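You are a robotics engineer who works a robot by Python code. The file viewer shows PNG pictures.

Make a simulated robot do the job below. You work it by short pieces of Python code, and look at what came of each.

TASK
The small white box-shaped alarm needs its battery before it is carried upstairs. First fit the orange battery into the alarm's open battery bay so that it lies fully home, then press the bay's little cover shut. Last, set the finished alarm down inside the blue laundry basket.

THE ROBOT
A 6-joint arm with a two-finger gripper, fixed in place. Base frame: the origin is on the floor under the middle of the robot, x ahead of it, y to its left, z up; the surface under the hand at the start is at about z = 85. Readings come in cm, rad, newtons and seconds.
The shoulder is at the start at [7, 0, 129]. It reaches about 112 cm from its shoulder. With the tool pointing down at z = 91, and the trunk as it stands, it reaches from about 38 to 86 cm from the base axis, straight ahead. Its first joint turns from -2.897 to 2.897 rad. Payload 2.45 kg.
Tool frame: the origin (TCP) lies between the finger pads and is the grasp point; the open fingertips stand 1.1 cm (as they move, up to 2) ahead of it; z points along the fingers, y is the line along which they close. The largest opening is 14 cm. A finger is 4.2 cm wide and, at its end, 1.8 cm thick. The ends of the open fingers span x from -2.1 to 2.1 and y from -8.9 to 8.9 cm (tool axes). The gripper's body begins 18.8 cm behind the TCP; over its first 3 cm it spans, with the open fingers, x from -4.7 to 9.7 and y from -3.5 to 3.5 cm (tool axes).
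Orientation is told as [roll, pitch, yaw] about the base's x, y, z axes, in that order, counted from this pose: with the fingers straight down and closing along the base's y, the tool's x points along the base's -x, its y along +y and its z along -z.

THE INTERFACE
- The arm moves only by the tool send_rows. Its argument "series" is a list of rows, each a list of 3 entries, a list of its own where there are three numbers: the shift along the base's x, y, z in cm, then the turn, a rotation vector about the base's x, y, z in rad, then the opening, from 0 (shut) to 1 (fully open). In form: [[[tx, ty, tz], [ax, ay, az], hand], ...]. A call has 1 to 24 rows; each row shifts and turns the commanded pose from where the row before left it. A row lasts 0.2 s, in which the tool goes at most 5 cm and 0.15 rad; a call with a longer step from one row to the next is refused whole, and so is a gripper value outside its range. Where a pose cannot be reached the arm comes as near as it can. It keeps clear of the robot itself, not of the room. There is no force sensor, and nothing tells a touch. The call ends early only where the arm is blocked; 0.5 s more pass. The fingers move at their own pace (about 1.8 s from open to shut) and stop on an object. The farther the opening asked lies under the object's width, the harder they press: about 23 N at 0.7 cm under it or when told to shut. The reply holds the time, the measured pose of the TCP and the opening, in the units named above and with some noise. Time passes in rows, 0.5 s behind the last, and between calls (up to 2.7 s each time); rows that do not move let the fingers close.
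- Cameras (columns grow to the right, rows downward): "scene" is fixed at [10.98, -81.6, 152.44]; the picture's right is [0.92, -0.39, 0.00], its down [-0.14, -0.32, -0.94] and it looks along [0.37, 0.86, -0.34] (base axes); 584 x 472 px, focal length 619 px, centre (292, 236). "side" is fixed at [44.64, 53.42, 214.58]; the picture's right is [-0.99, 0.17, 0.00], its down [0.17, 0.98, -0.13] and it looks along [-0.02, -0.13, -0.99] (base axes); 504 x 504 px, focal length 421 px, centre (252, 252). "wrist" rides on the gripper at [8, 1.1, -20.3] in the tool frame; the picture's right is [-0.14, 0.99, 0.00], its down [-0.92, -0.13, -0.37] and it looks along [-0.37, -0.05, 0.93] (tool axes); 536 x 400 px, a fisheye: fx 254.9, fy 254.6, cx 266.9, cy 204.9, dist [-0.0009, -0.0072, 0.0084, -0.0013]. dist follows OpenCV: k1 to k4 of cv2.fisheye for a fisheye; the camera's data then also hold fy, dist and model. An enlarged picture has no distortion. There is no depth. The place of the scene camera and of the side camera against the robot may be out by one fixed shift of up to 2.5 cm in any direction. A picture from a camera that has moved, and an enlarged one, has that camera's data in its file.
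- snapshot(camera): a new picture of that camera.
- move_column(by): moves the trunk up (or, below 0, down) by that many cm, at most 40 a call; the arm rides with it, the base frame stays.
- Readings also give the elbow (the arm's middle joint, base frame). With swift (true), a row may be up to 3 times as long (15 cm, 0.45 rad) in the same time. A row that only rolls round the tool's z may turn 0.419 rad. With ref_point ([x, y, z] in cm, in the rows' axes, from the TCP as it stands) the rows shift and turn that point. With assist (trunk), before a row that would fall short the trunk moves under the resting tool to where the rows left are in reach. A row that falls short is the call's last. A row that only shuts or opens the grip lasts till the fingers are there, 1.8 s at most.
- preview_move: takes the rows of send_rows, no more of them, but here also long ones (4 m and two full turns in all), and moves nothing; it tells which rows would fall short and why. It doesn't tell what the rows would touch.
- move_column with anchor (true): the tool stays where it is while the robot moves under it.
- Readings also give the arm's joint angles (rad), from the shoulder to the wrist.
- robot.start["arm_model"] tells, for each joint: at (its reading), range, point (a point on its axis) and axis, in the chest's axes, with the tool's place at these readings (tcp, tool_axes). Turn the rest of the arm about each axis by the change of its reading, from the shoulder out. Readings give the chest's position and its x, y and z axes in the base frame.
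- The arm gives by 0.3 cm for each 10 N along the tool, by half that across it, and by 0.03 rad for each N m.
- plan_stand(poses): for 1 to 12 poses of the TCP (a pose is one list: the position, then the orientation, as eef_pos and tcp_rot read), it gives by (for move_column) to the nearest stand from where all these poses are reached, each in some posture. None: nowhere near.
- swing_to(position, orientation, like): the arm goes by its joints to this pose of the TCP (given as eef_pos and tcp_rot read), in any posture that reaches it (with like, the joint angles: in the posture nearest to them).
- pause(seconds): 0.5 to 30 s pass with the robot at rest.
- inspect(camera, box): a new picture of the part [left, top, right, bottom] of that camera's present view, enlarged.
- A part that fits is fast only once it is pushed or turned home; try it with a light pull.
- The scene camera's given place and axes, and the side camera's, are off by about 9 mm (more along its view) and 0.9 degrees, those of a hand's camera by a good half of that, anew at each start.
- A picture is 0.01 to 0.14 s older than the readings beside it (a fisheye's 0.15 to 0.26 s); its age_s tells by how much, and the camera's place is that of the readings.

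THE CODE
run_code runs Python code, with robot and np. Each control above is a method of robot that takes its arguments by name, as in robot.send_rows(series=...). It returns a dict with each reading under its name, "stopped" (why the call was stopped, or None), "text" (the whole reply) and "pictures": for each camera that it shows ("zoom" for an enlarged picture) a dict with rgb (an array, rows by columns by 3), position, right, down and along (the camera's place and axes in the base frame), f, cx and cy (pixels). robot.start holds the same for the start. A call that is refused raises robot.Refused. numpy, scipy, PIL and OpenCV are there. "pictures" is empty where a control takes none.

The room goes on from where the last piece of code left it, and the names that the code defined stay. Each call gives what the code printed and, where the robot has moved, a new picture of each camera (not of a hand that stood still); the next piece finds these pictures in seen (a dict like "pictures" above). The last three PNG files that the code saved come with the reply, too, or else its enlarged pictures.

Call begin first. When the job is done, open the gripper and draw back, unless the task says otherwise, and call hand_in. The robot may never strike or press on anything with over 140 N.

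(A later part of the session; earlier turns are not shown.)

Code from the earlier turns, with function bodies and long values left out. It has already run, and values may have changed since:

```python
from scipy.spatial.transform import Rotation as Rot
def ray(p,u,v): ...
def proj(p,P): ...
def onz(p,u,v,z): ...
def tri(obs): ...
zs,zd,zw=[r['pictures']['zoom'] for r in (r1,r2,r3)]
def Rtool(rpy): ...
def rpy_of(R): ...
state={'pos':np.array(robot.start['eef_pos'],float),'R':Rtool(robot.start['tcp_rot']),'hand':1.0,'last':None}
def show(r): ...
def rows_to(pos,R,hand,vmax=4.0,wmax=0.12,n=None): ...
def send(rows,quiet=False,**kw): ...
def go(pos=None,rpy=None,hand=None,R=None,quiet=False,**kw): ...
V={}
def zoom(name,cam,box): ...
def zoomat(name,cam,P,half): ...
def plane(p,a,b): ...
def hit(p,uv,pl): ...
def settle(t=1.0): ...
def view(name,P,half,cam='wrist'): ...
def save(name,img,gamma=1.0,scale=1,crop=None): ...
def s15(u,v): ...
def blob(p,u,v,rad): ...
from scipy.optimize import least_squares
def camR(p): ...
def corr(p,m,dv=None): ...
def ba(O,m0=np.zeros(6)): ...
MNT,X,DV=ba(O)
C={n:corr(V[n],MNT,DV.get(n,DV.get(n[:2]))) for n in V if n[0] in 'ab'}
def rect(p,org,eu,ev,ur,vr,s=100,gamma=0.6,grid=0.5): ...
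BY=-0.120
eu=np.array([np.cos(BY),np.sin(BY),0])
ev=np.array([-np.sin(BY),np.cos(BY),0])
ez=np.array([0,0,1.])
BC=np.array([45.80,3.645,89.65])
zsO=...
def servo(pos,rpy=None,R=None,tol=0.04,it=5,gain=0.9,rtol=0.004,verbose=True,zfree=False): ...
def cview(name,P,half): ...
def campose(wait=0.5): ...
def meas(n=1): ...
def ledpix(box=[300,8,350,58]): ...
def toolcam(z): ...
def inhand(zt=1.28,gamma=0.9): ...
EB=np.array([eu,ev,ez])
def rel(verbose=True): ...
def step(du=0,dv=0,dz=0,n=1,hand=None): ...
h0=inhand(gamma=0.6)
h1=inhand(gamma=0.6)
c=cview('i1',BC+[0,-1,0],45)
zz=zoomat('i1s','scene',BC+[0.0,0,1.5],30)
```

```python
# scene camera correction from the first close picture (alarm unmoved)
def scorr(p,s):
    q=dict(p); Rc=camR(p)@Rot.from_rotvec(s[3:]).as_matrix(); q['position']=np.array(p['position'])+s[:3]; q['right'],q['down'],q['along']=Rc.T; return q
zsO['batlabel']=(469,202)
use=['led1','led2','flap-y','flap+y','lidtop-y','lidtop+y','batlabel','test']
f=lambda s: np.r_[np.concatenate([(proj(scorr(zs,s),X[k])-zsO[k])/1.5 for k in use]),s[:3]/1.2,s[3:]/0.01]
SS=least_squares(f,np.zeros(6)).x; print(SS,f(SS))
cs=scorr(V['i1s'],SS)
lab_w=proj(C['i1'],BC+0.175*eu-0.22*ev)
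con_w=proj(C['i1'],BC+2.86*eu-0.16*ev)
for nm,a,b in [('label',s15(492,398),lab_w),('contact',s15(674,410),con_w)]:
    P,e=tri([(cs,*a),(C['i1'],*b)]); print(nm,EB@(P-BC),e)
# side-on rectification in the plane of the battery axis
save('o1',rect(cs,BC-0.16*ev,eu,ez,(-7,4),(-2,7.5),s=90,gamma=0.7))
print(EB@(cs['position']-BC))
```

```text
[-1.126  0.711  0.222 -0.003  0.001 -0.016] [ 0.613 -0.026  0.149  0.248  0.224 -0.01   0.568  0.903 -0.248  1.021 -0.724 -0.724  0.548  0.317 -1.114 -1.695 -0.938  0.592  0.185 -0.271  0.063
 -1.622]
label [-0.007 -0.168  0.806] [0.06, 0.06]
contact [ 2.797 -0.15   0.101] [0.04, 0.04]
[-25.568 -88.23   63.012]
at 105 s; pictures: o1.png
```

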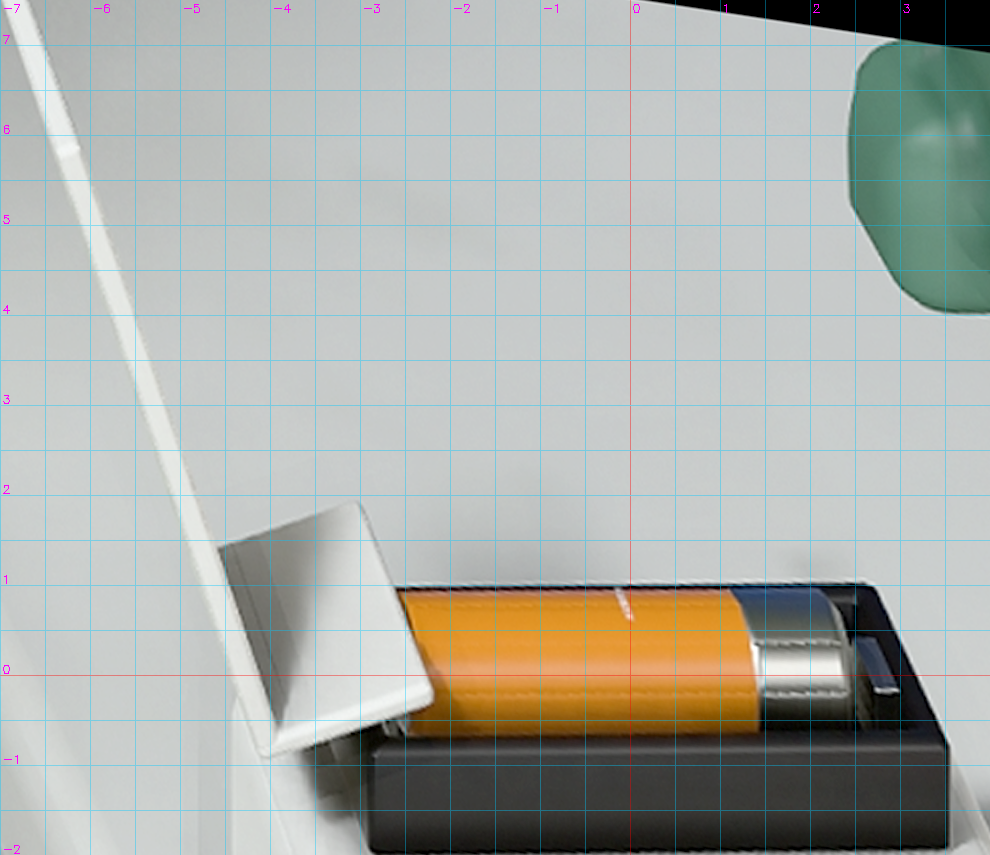

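```python
BC2=BC+0.07*eu-0.11*ev
go(hand=0.0,n=1,quiet=True)
T=BC2+0.2*eu
go([T[0],T[1],94.0],[0,0,BY],vmax=1.5,quiet=True)
go([T[0],T[1],92.3],vmax=0.6)
def sside(gamma=0.7):
    z=robot.inspect(camera='scene',box=[258,362,318,422])['pictures']['zoom']
    return rect(scorr(z,SS),BC-0.16*ev,eu,ez,(-4.5,4),(-2,2.5),s=70,gamma=gamma)
ims=[sside()]
for dz in [-0.25,-0.2,-0.2]:
    step(0,0,dz); p,R=meas(); print('cmd',EB@(state['pos']-BC2),'cam',EB@(p-BC2),'read',EB@(np.array(state['last']['eef_pos'])-BC2),state['last']['width'])
    ims.append(sside())
save('o1',np.vstack([np.hstack(ims[:2]),np.hstack(ims[2:])]))
save('o2',inhand(2.3,gamma=0.6))
```

```text
t 108.3 pos [46.19, 3.52, 92.27] rot [0.0, -0.003, -0.119] w 0.0 stop None q [-0.091, 0.606, 0.0, 2.316, -0.01, 0.218, 0.22]
cmd [0.2 0.  2.4] cam [ 0.357 -0.087  2.593] read [0.353 0.025 2.43 ] 0.0
cmd [0.2 0.  2.2] cam [ 0.29  -0.081  2.284] read [ 0.288 -0.104  2.25 ] 0.0
cmd [0.2 0.  2. ] cam [ 0.352 -0.014  2.268] read [ 0.163 -0.149  2.23 ] 0.0
at 111 s; pictures: scene, wrist, side, o1.png, o2.png
```

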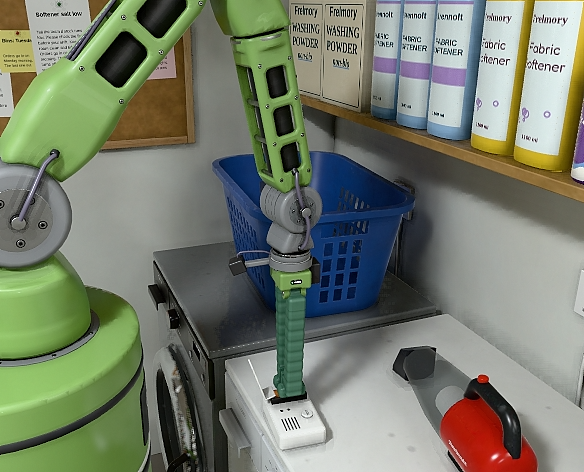

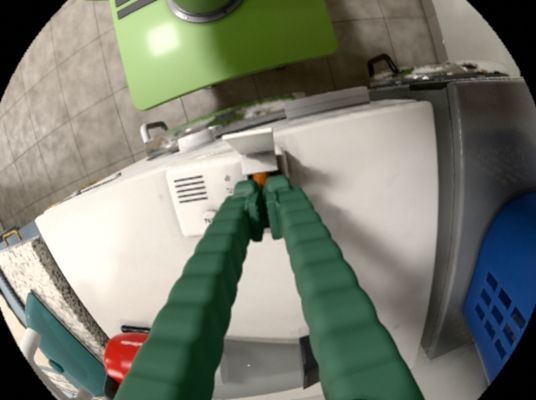

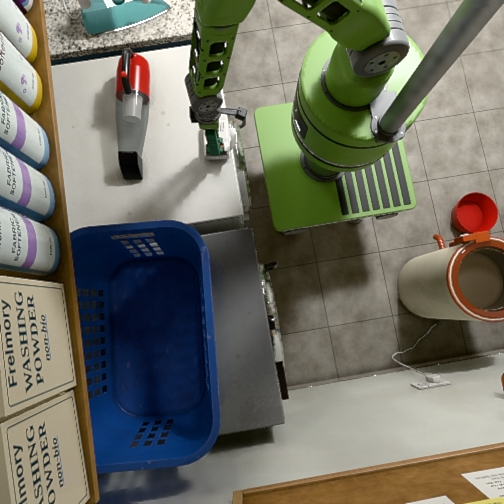

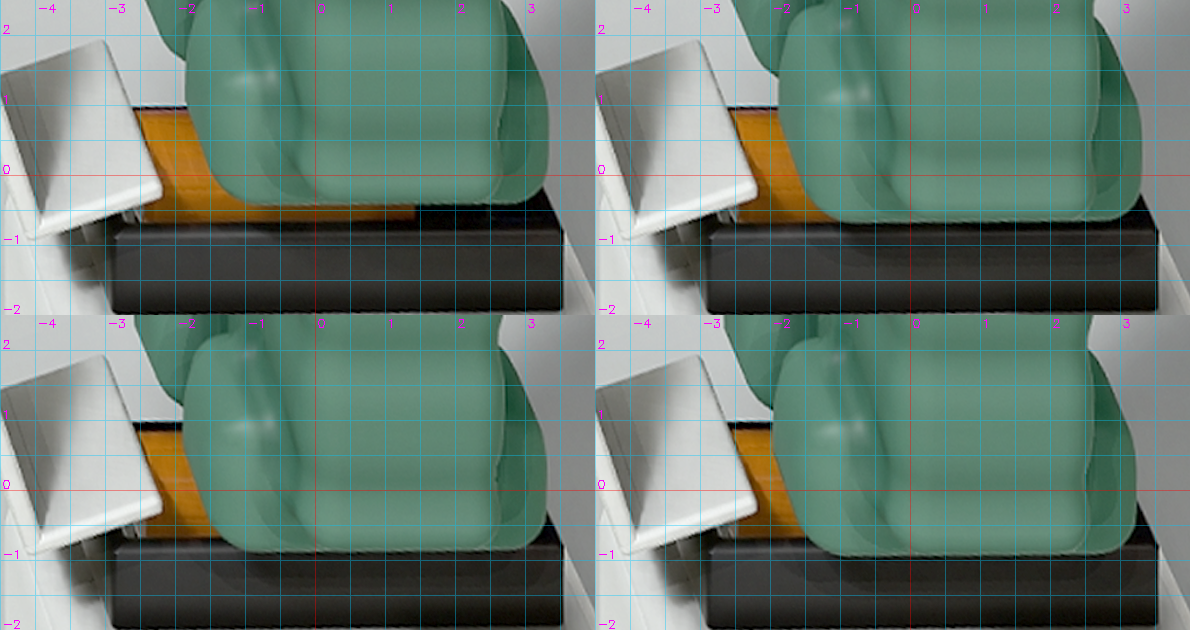

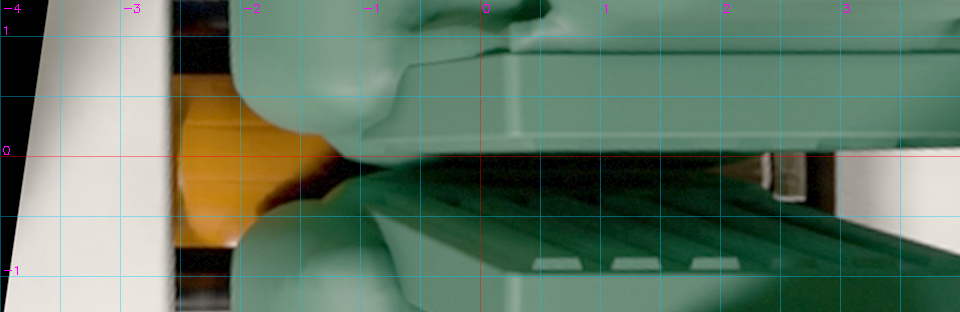

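```python
def topedge():
    z=robot.inspect(camera='scene',box=[270,378,300,408])['pictures']['zoom']; p=scorr(z,SS)
    im=rect(p,BC-0.16*ev,eu,ez,(-2.55,-2.25),(0.2,1.3),s=200,gamma=1.0,grid=100)
    a=im.astype(float); o=(a[...,0]-a[...,2]).mean(1); o=np.convolve(o,np.ones(3)/3,'same'); th=0.5*np.percentile(o,85)
    i=np.argmax((o>th)&(np.arange(len(o))>20)); return round(1.3-i/200,3)
ims=[sside()]; print(topedge())
for dz in [-0.15,-0.15,-0.15]:
    step(0,0,dz); p,R=meas(); print('cmd',EB@(state['pos']-BC2),'cam',EB@(p-BC2),'read',EB@(np.array(state['last']['eef_pos'])-BC2),state['last']['width'],topedge())
    ims.append(sside())
save('o1',np.vstack([np.hstack(ims[:2]),np.hstack(ims[2:])]))
```

```text
0.855
cmd [0.2  0.   1.85] cam [ 0.355 -0.026  2.238] read [ 0.164 -0.159  2.21 ] 0.0 0.85
cmd [0.2 0.  1.7] cam [ 0.212 -0.087  2.213] read [ 0.16 -0.21  2.19] 0.0 0.83
cmd [0.2  0.   1.55] cam [ 0.216 -0.099  2.203] read [ 0.24  -0.039  2.12 ] 0.0 0.815
at 114 s; pictures: scene, wrist, side, o1.png
```

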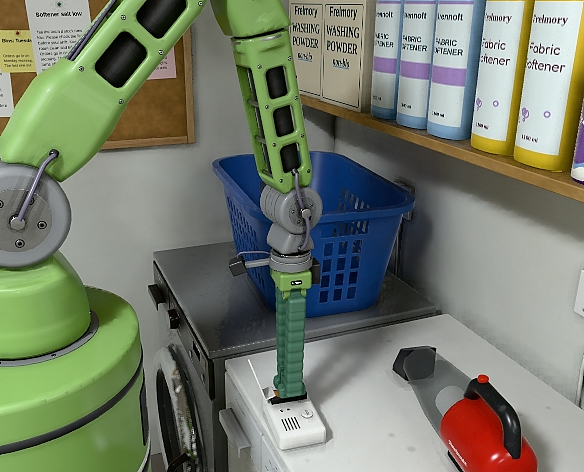

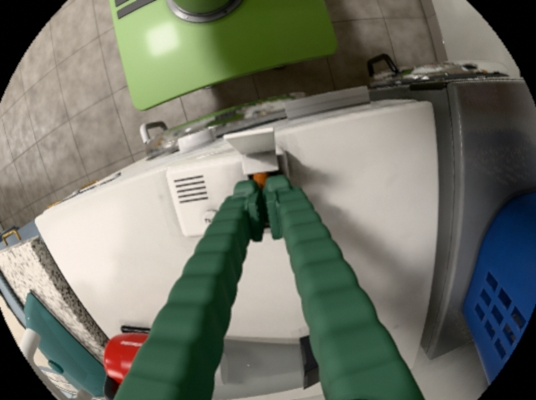

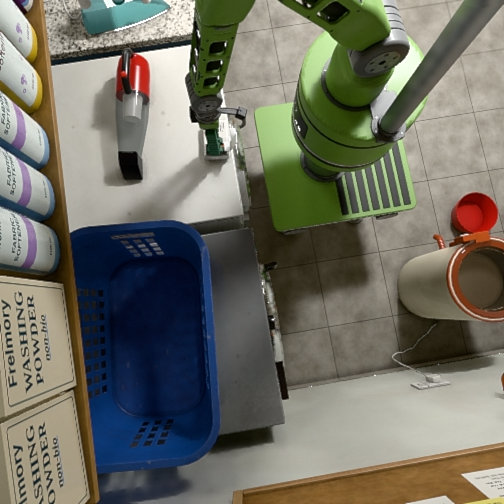

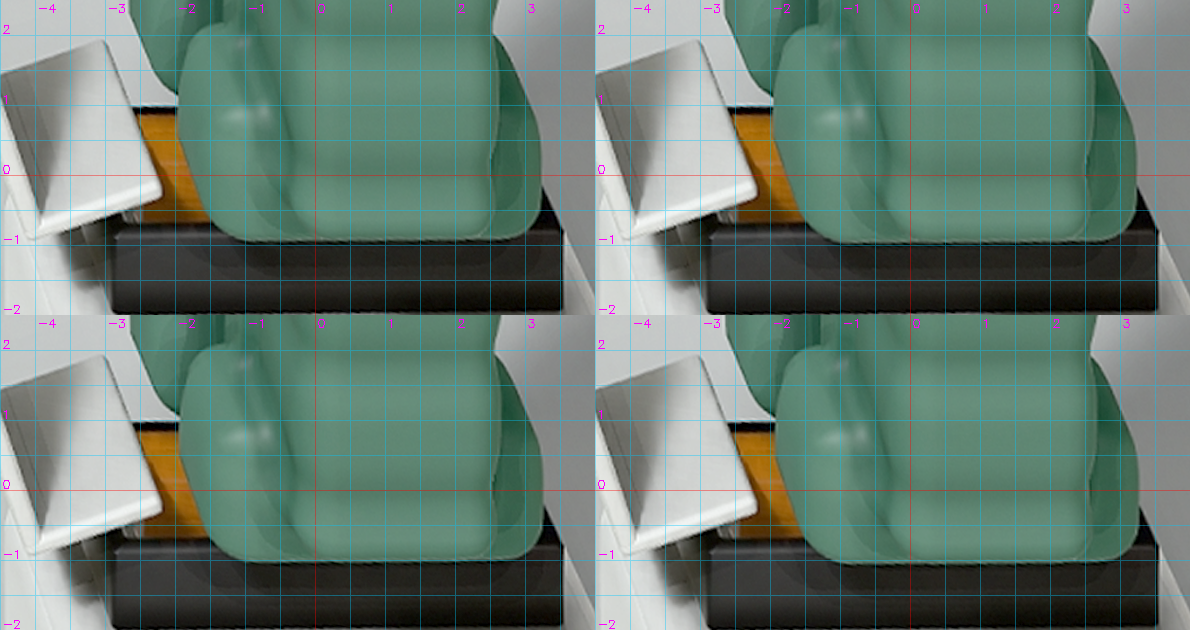

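```python
step(0,0,1.2,3); step(0.8,0,2.5,3); step(2.8,0,3.5,3,hand=6/14); show(settle(1.0))
print(topedge())
c=cview('i2',BC+[0,-1,0],45)
zz=zoomat('i2s','scene',BC+[0.0,0,1.5],30)
a=rect(scorr(V['i1s'],SS),BC-0.16*ev,eu,ez,(-4.5,4),(-2.2,2),s=110,gamma=0.6)
b=rect(scorr(V['i2s'],SS),BC-0.16*ev,eu,ez,(-4.5,4),(-2.2,2),s=110,gamma=0.6)
save('o1',np.vstack([a,b]))
save('o2',rect(c,BC,eu,ev,(-4,4),(-2,2),s=120,gamma=0.6))
```

```text
t 118.0 pos [49.42, 3.22, 98.32] rot [-0.003, -0.002, -0.119] w 6.03 stop None q [-0.075, 0.49, 0.0, 2.231, -0.003, 0.421, 0.197]
0.83
at 118 s; pictures: scene, wrist, side, o1.png, o2.png
```

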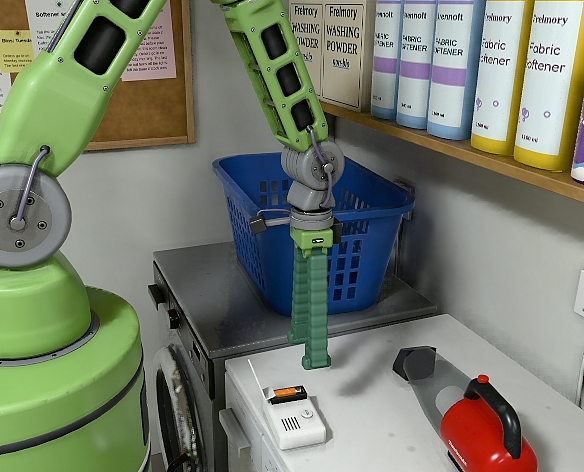

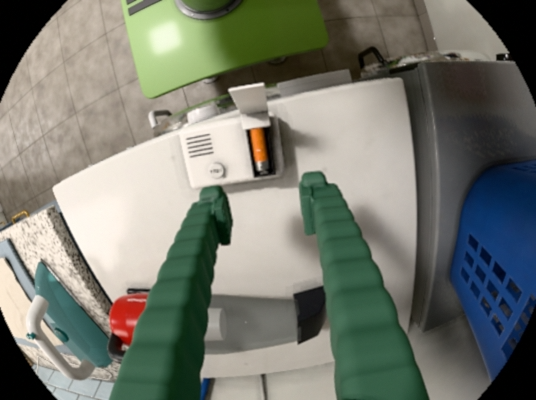

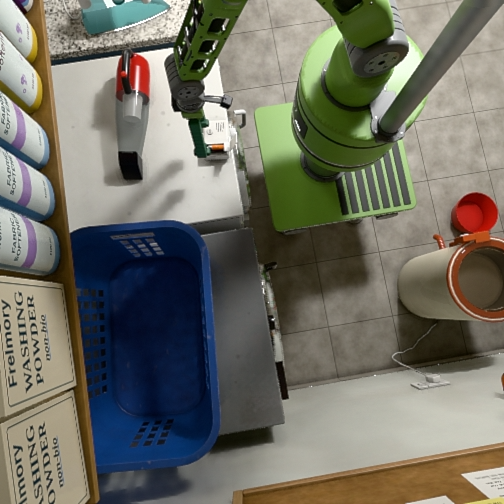

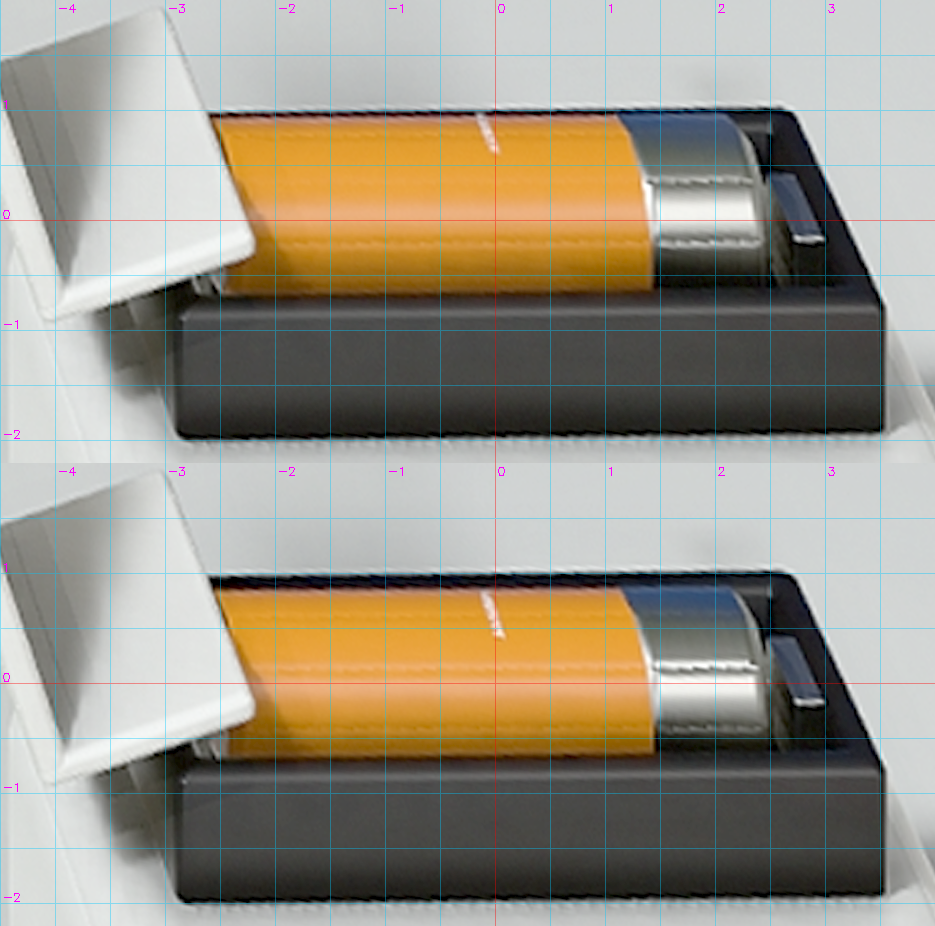

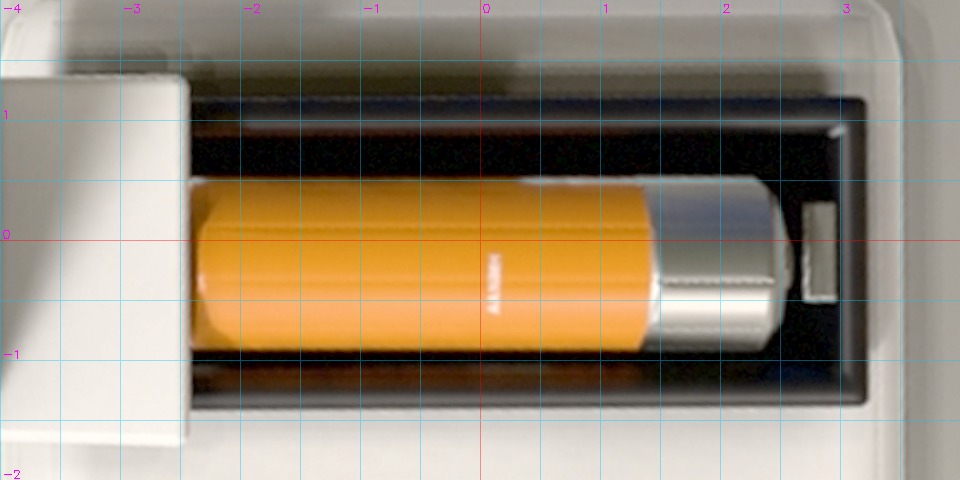

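```python
go(hand=0.0,n=1,quiet=True)
T=BC2+0.1*eu+0.12*ev
go([T[0],T[1],94.0],[0,0,BY],vmax=1.5,quiet=True)
go([T[0],T[1],92.3],vmax=0.6)
def inhand2(zt,gamma=0.6,vr=(-2,2),ur=(-4.5,0)):
    z=robot.inspect(camera='wrist',box=[225,140,297,212])['pictures']['zoom']
    return rect(toolcam(z),[0,0,zt],[-1,0,0],[0,1,0],ur,vr,s=130,gamma=gamma,grid=0.25)
meas()
save('o1',np.hstack([inhand2(2.65,0.5),inhand2(1.95,0.8)]))
```

```text
t 121.7 pos [45.95, 3.72, 92.2] rot [-0.003, -0.002, -0.119] w 0.02 stop None q [-0.094, 0.609, 0.0, 2.32, -0.007, 0.211, 0.22]
at 122 s; pictures: scene, wrist, side, o1.png
```

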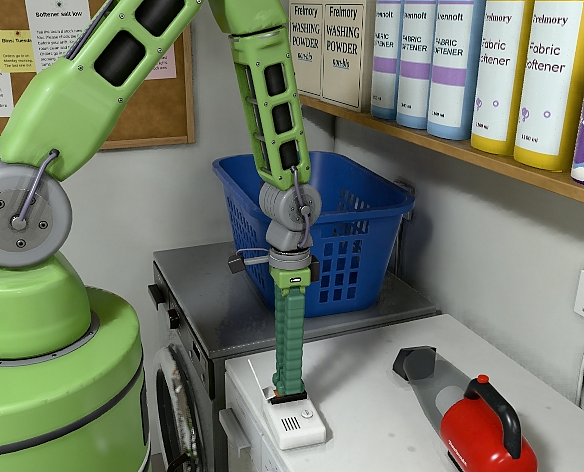

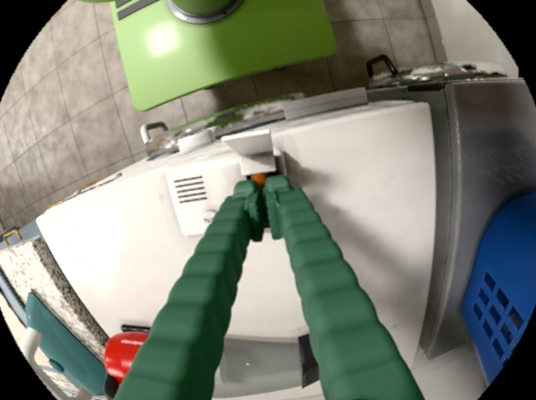

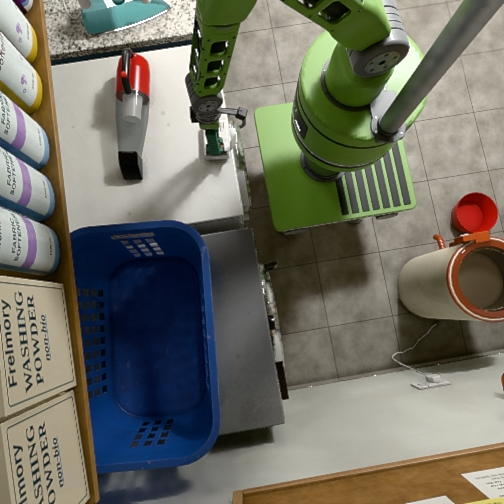

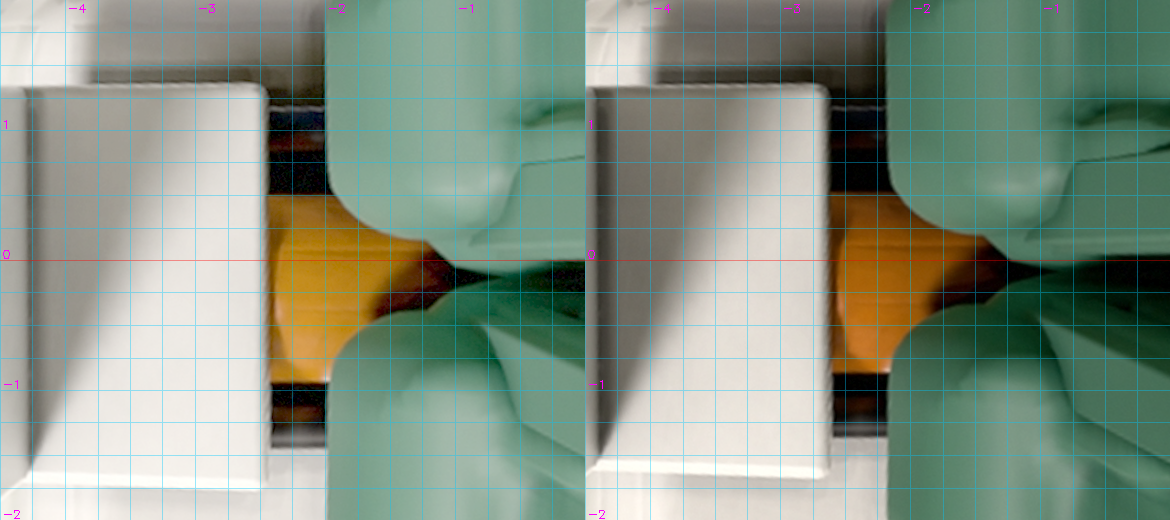

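```python
ims=[]
step(0,-0.04,-0.1)
for dz in [-0.2,-0.2,-0.3,-0.35]:
    step(0,0,dz,2); p,R=meas(); print('cmd',EB@(state['pos']-BC2),'cam',EB@(p-BC2),'read',EB@(np.array(state['last']['eef_pos'])-BC2),state['last']['width'],topedge())
    ims.append(inhand2(2.3,0.5,ur=(-3.2,-1)))
save('o3',np.hstack(ims))
step(0,0,1.2,3); step(0.8,0,2.5,3); step(2.9,0,3.5,3,hand=6/14); show(settle(1.0))
print(topedge())
c=cview('i3',BC+[0,-1,0],45)
zz=zoomat('i3s','scene',BC+[0.0,0,1.5],30)
a=rect(scorr(V['i1s'],SS),BC-0.16*ev,eu,ez,(-4.5,4),(-2.2,2),s=110,gamma=0.6)
b=rect(scorr(V['i3s'],SS),BC-0.16*ev,eu,ez,(-4.5,4),(-2.2,2),s=110,gamma=0.6)
save('o1',np.vstack([a,b]))
save('o2',rect(c,BC,eu,ev,(-4,4),(-2,2),s=120,gamma=0.6))
```

```text
cmd [0.1  0.08 2.35] cam [0.033 0.172 2.311] read [0.162 0.022 2.3  ] 0.02 0.855
cmd [0.1  0.08 2.15] cam [0.19  0.021 2.245] read [0.093 0.014 2.11 ] 0.02 0.895
cmd [0.1  0.08 1.85] cam [0.193 0.013 2.199] read [0.093 0.014 2.07 ] 0.02 0.89
cmd [0.1  0.08 1.5 ] cam [ 0.147 -0.006  2.138] read [ 0.099 -0.036  2.03 ] 0.02 0.88
t 131.3 pos [49.72, 3.24, 98.32] rot [-0.003, -0.004, -0.119] w 6.06 stop None q [-0.075, 0.496, 0.0, 2.224, -0.003, 0.419, 0.197]
0.895
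at 131 s; pictures: scene, wrist, side, o3.png, o1.png, o2.png
```

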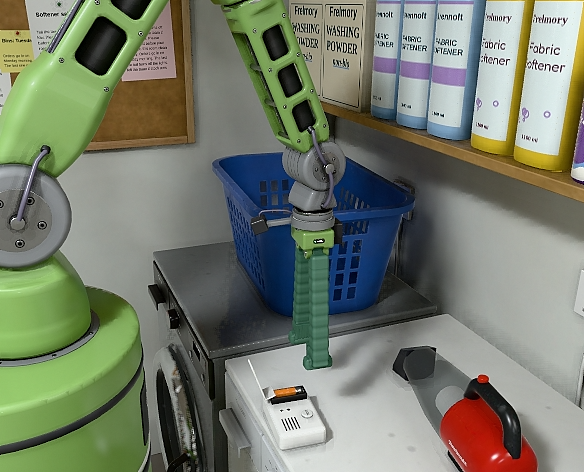

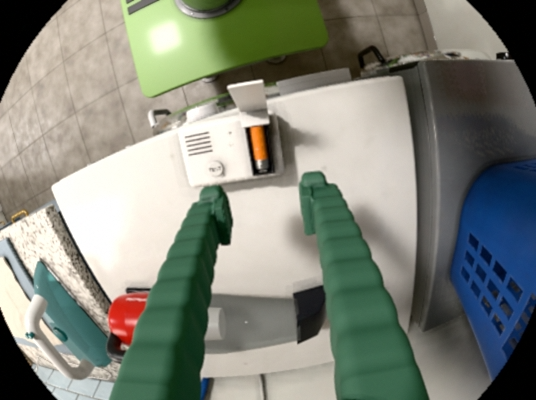

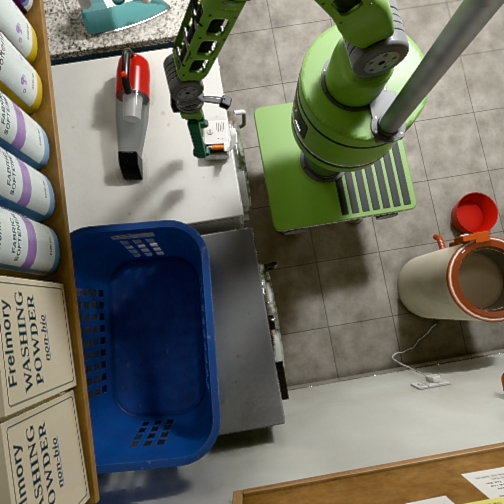

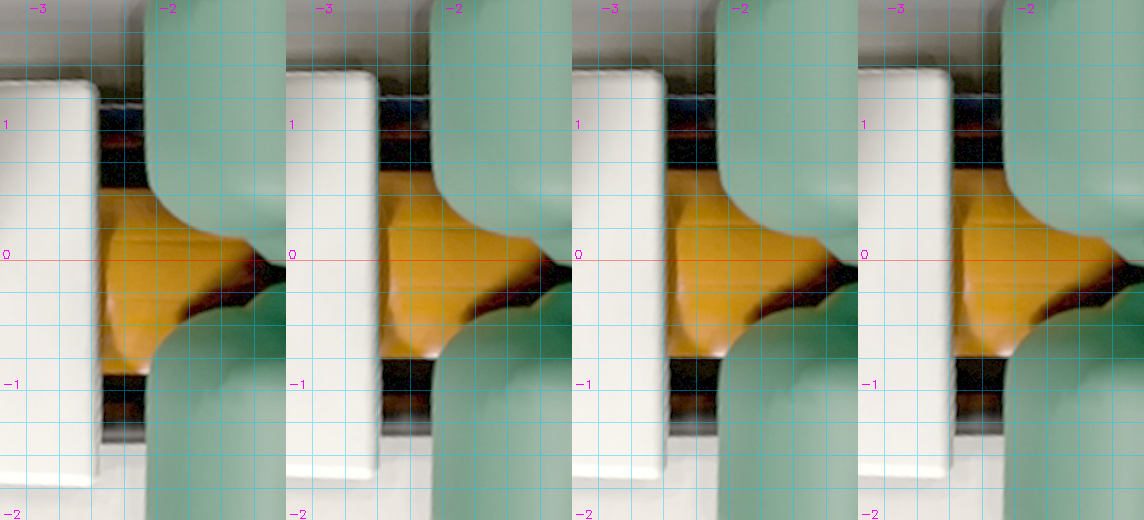

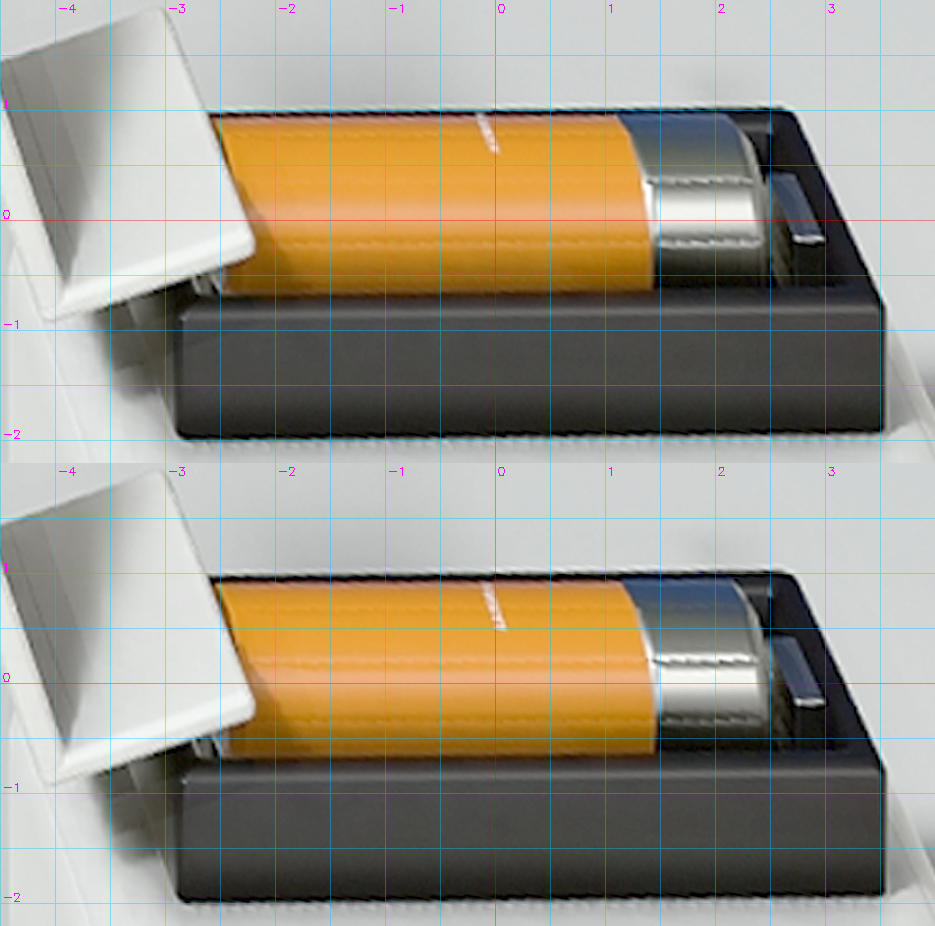

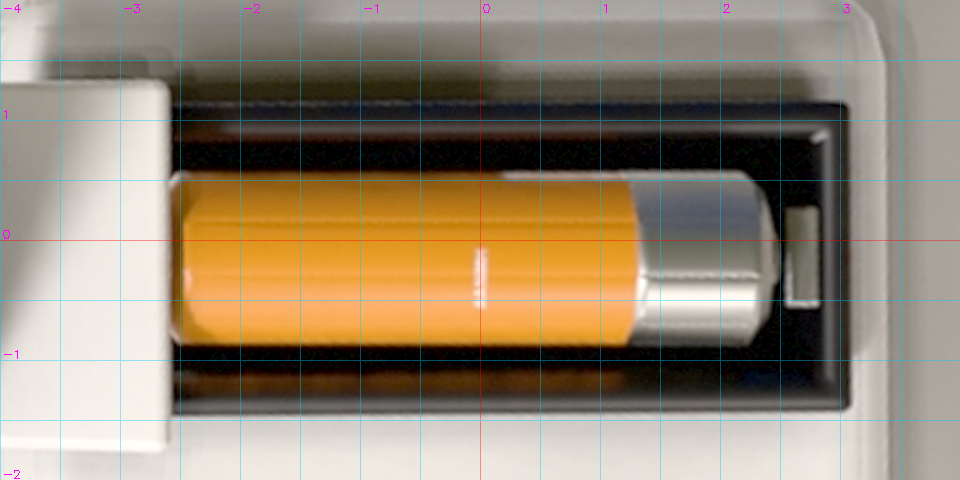

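```python
BC3=BC+0.05*eu-0.12*ev
def bp(u,z,v=0): return BC3+u*eu+v*ev+z*ez
go(bp(3.5,11.0),hand=0.0,vmax=1.5,quiet=True)
sv=dict(state)
rows=rows_to(bp(-9.6,11.0),state['R'],0.0,n=3); d=bp(-9.6,7.5)-bp(-9.6,11.0)
rows+=[[d.tolist(),[0,0,0],0.0]]
pv=robot.preview_move(series=rows); print(pv['text'])
if 'every row is in reach' in pv['text']:
    go(bp(-9.6,11.0),vmax=2,quiet=True); go(bp(-9.6,7.5),vmax=0.8)
def lidview(gamma=0.7,s=55):
    z=robot.inspect(camera='scene',box=[222,335,322,435])['pictures']['zoom']
    return rect(scorr(z,SS),BC3-1.48*ev,eu,ez,(-10,5),(-2,10),s=s,gamma=gamma,grid=1)
save('o1',lidview())
```

```text
would fall short: row 3 (row 3: joint 3 at its end (1 is at the shoulder); short by 0.8 cm and 0.0 rad; the last pose is in reach with the trunk moved by -10.0 cm; with assist the robot looks for a place from which the rows are in reach)
at 132 s; pictures: scene, wrist, side, o1.png
```

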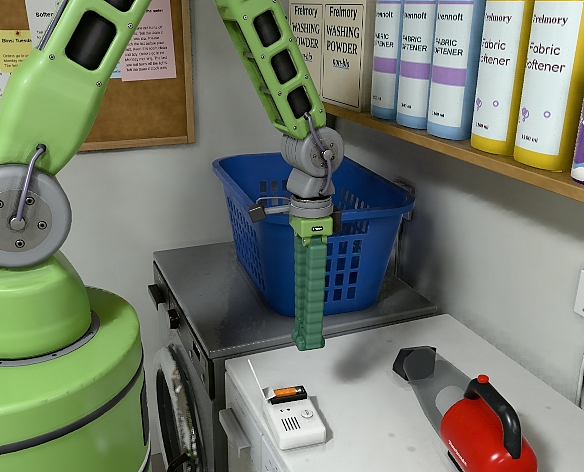

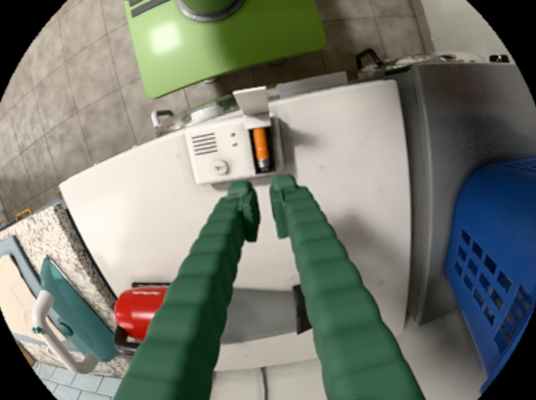

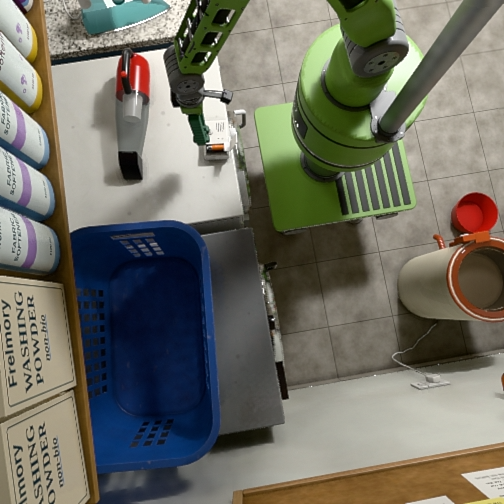

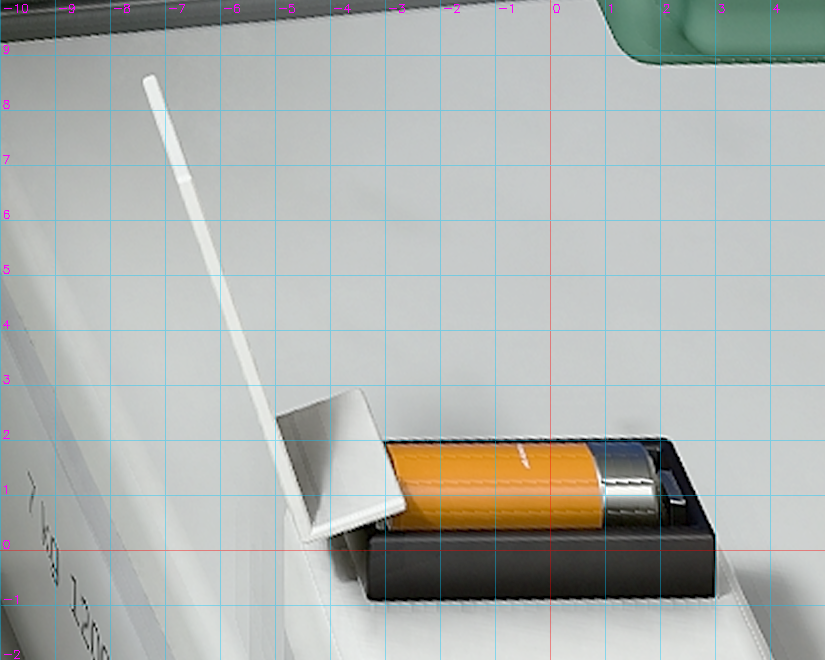

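```python
Rl=Rtool([0,0.08,BY])
rows=rows_to(bp(-9.5,10.5),Rl,0.0,n=3); d=bp(-9.5,7.5)-bp(-9.5,10.5)
rows+=[[d.tolist(),[0,0,0],0.0]]
pv=robot.preview_move(series=rows); print(pv['text'])
if 'every row is in reach' in pv['text']:
    go(bp(-9.5,10.5),R=Rl,vmax=2,quiet=True); go(bp(-9.5,7.5),vmax=0.8)
save('o1',lidview())
```

```text
every row is in reach
t 135.5 pos [36.38, 4.64, 97.03] rot [0.0, 0.082, -0.116] w 0.01 stop None q [-0.133, 0.408, 0.0, 2.52, 0.068, 0.295, 0.183]
at 135 s; pictures: scene, wrist, side, o1.png
```

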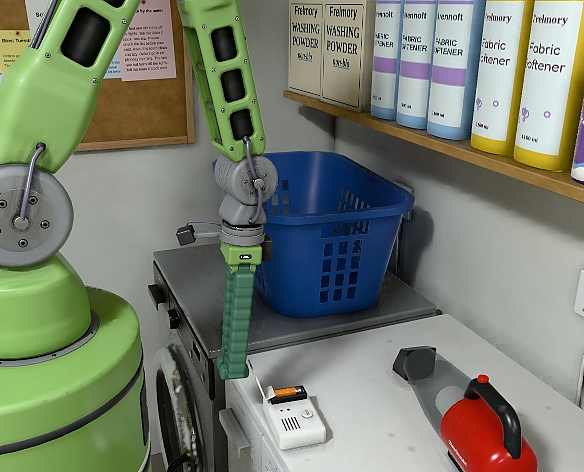

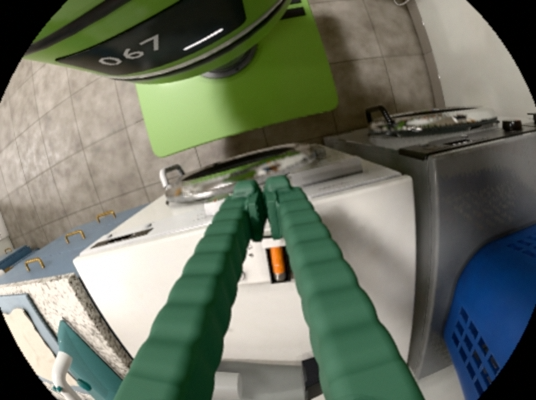

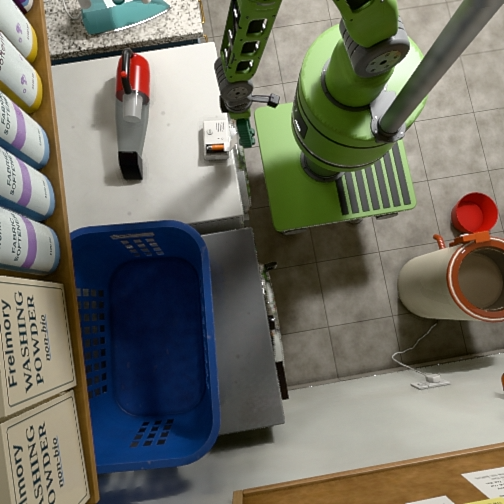

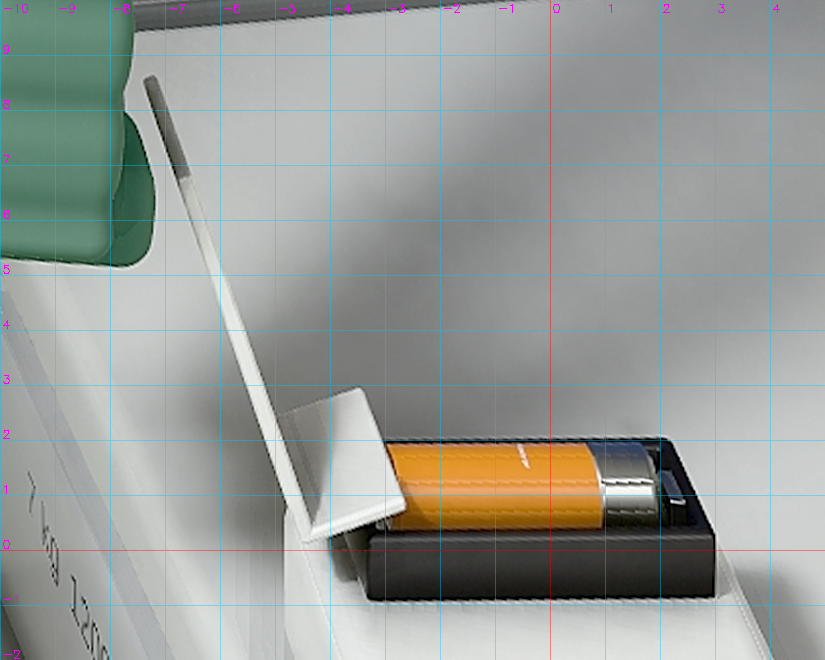

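```python
ims=[]
go(bp(-7.5,7.5),R=Rtool([0,0.05,BY]),vmax=0.3,quiet=True); ims.append(lidview(s=42))
go(bp(-5.8,7.5),R=Rtool([0,0.02,BY]),vmax=0.3,quiet=True); ims.append(lidview(s=42))
go(bp(-4.2,7.3),R=Rtool([0,0.0,BY]),vmax=0.3); ims.append(lidview(s=42))
settle(1.0); ims.append(lidview(s=42))
save('o1',np.vstack([np.hstack(ims[:2]),np.hstack(ims[2:])]))
```

```text
t 140.4 pos [41.52, 3.95, 96.89] rot [0.005, 0.0, -0.115] w 0.01 stop None q [-0.112, 0.436, 0.0, 2.447, 0.016, 0.257, 0.213]
at 141 s; pictures: scene, wrist, side, o1.png
```

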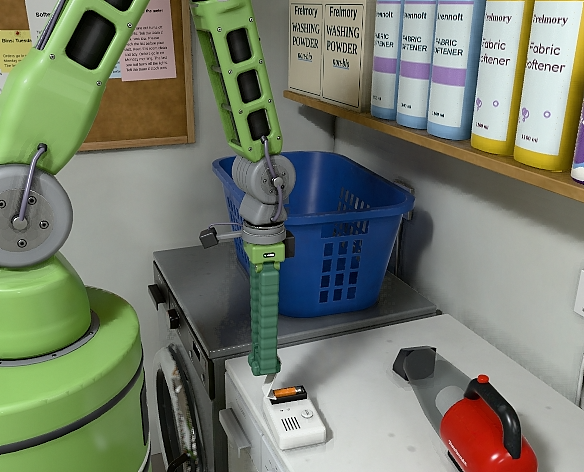

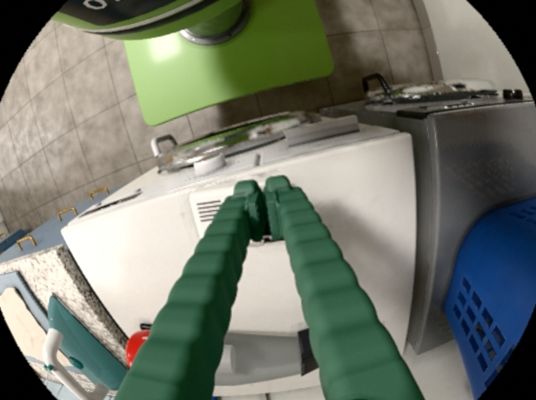

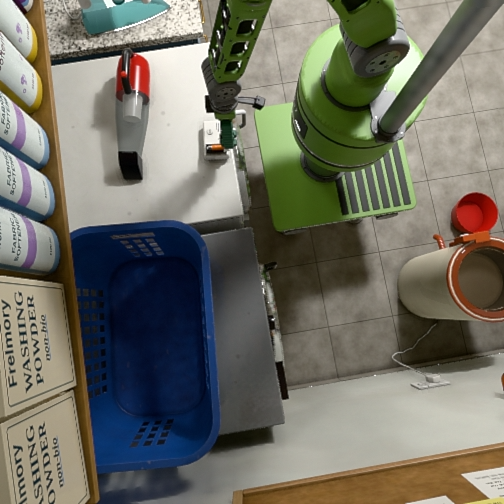

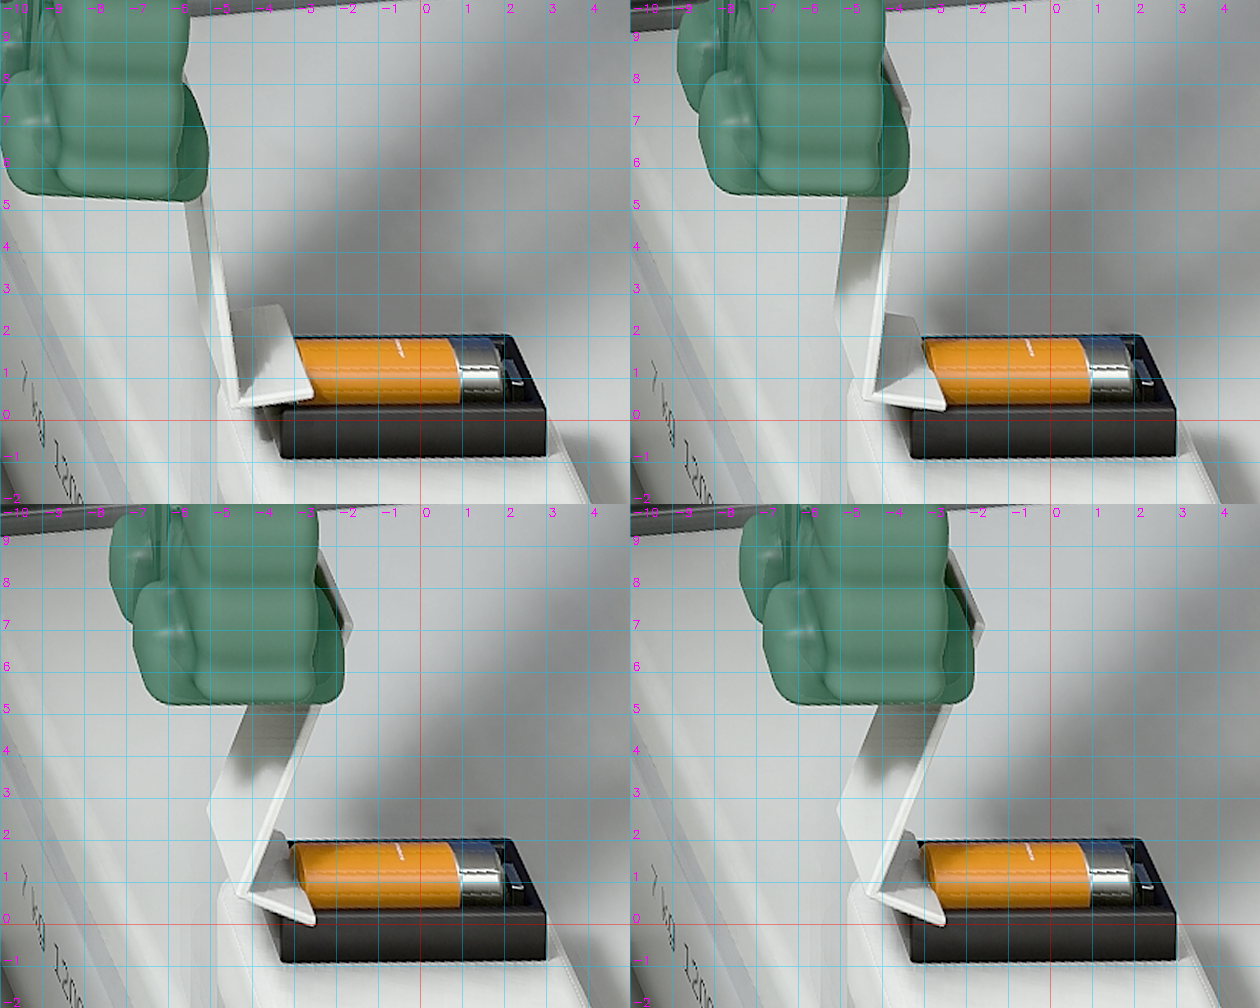

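```python
ims=[]
go(bp(-3.2,6.95),vmax=0.3,quiet=True); go(bp(-2.25,6.35),vmax=0.3,quiet=True); ims.append(lidview(s=42))
go(bp(-1.3,5.6),vmax=0.3,quiet=True); go(bp(-0.45,4.75),vmax=0.3,quiet=True); ims.append(lidview(s=42))
go(bp(0.2,4.1),vmax=0.2,quiet=True); ims.append(lidview(s=42))
go(bp(0.5,3.65),vmax=0.15); ims.append(lidview(s=42))
save('o1',np.vstack([np.hstack(ims[:2]),np.hstack(ims[2:])]))
save('o2',zoomat('tmp','scene',BC+[0.0,0,1.5],30)['rgb'],0.9,1.5)
```

```text
t 148.4 pos [46.31, 3.56, 93.26] rot [0.005, 0.0, -0.115] w 0.01 stop None q [-0.086, 0.581, 0.0, 2.313, 0.014, 0.248, 0.188]
at 148 s; pictures: scene, wrist, side, o1.png, o2.png
```

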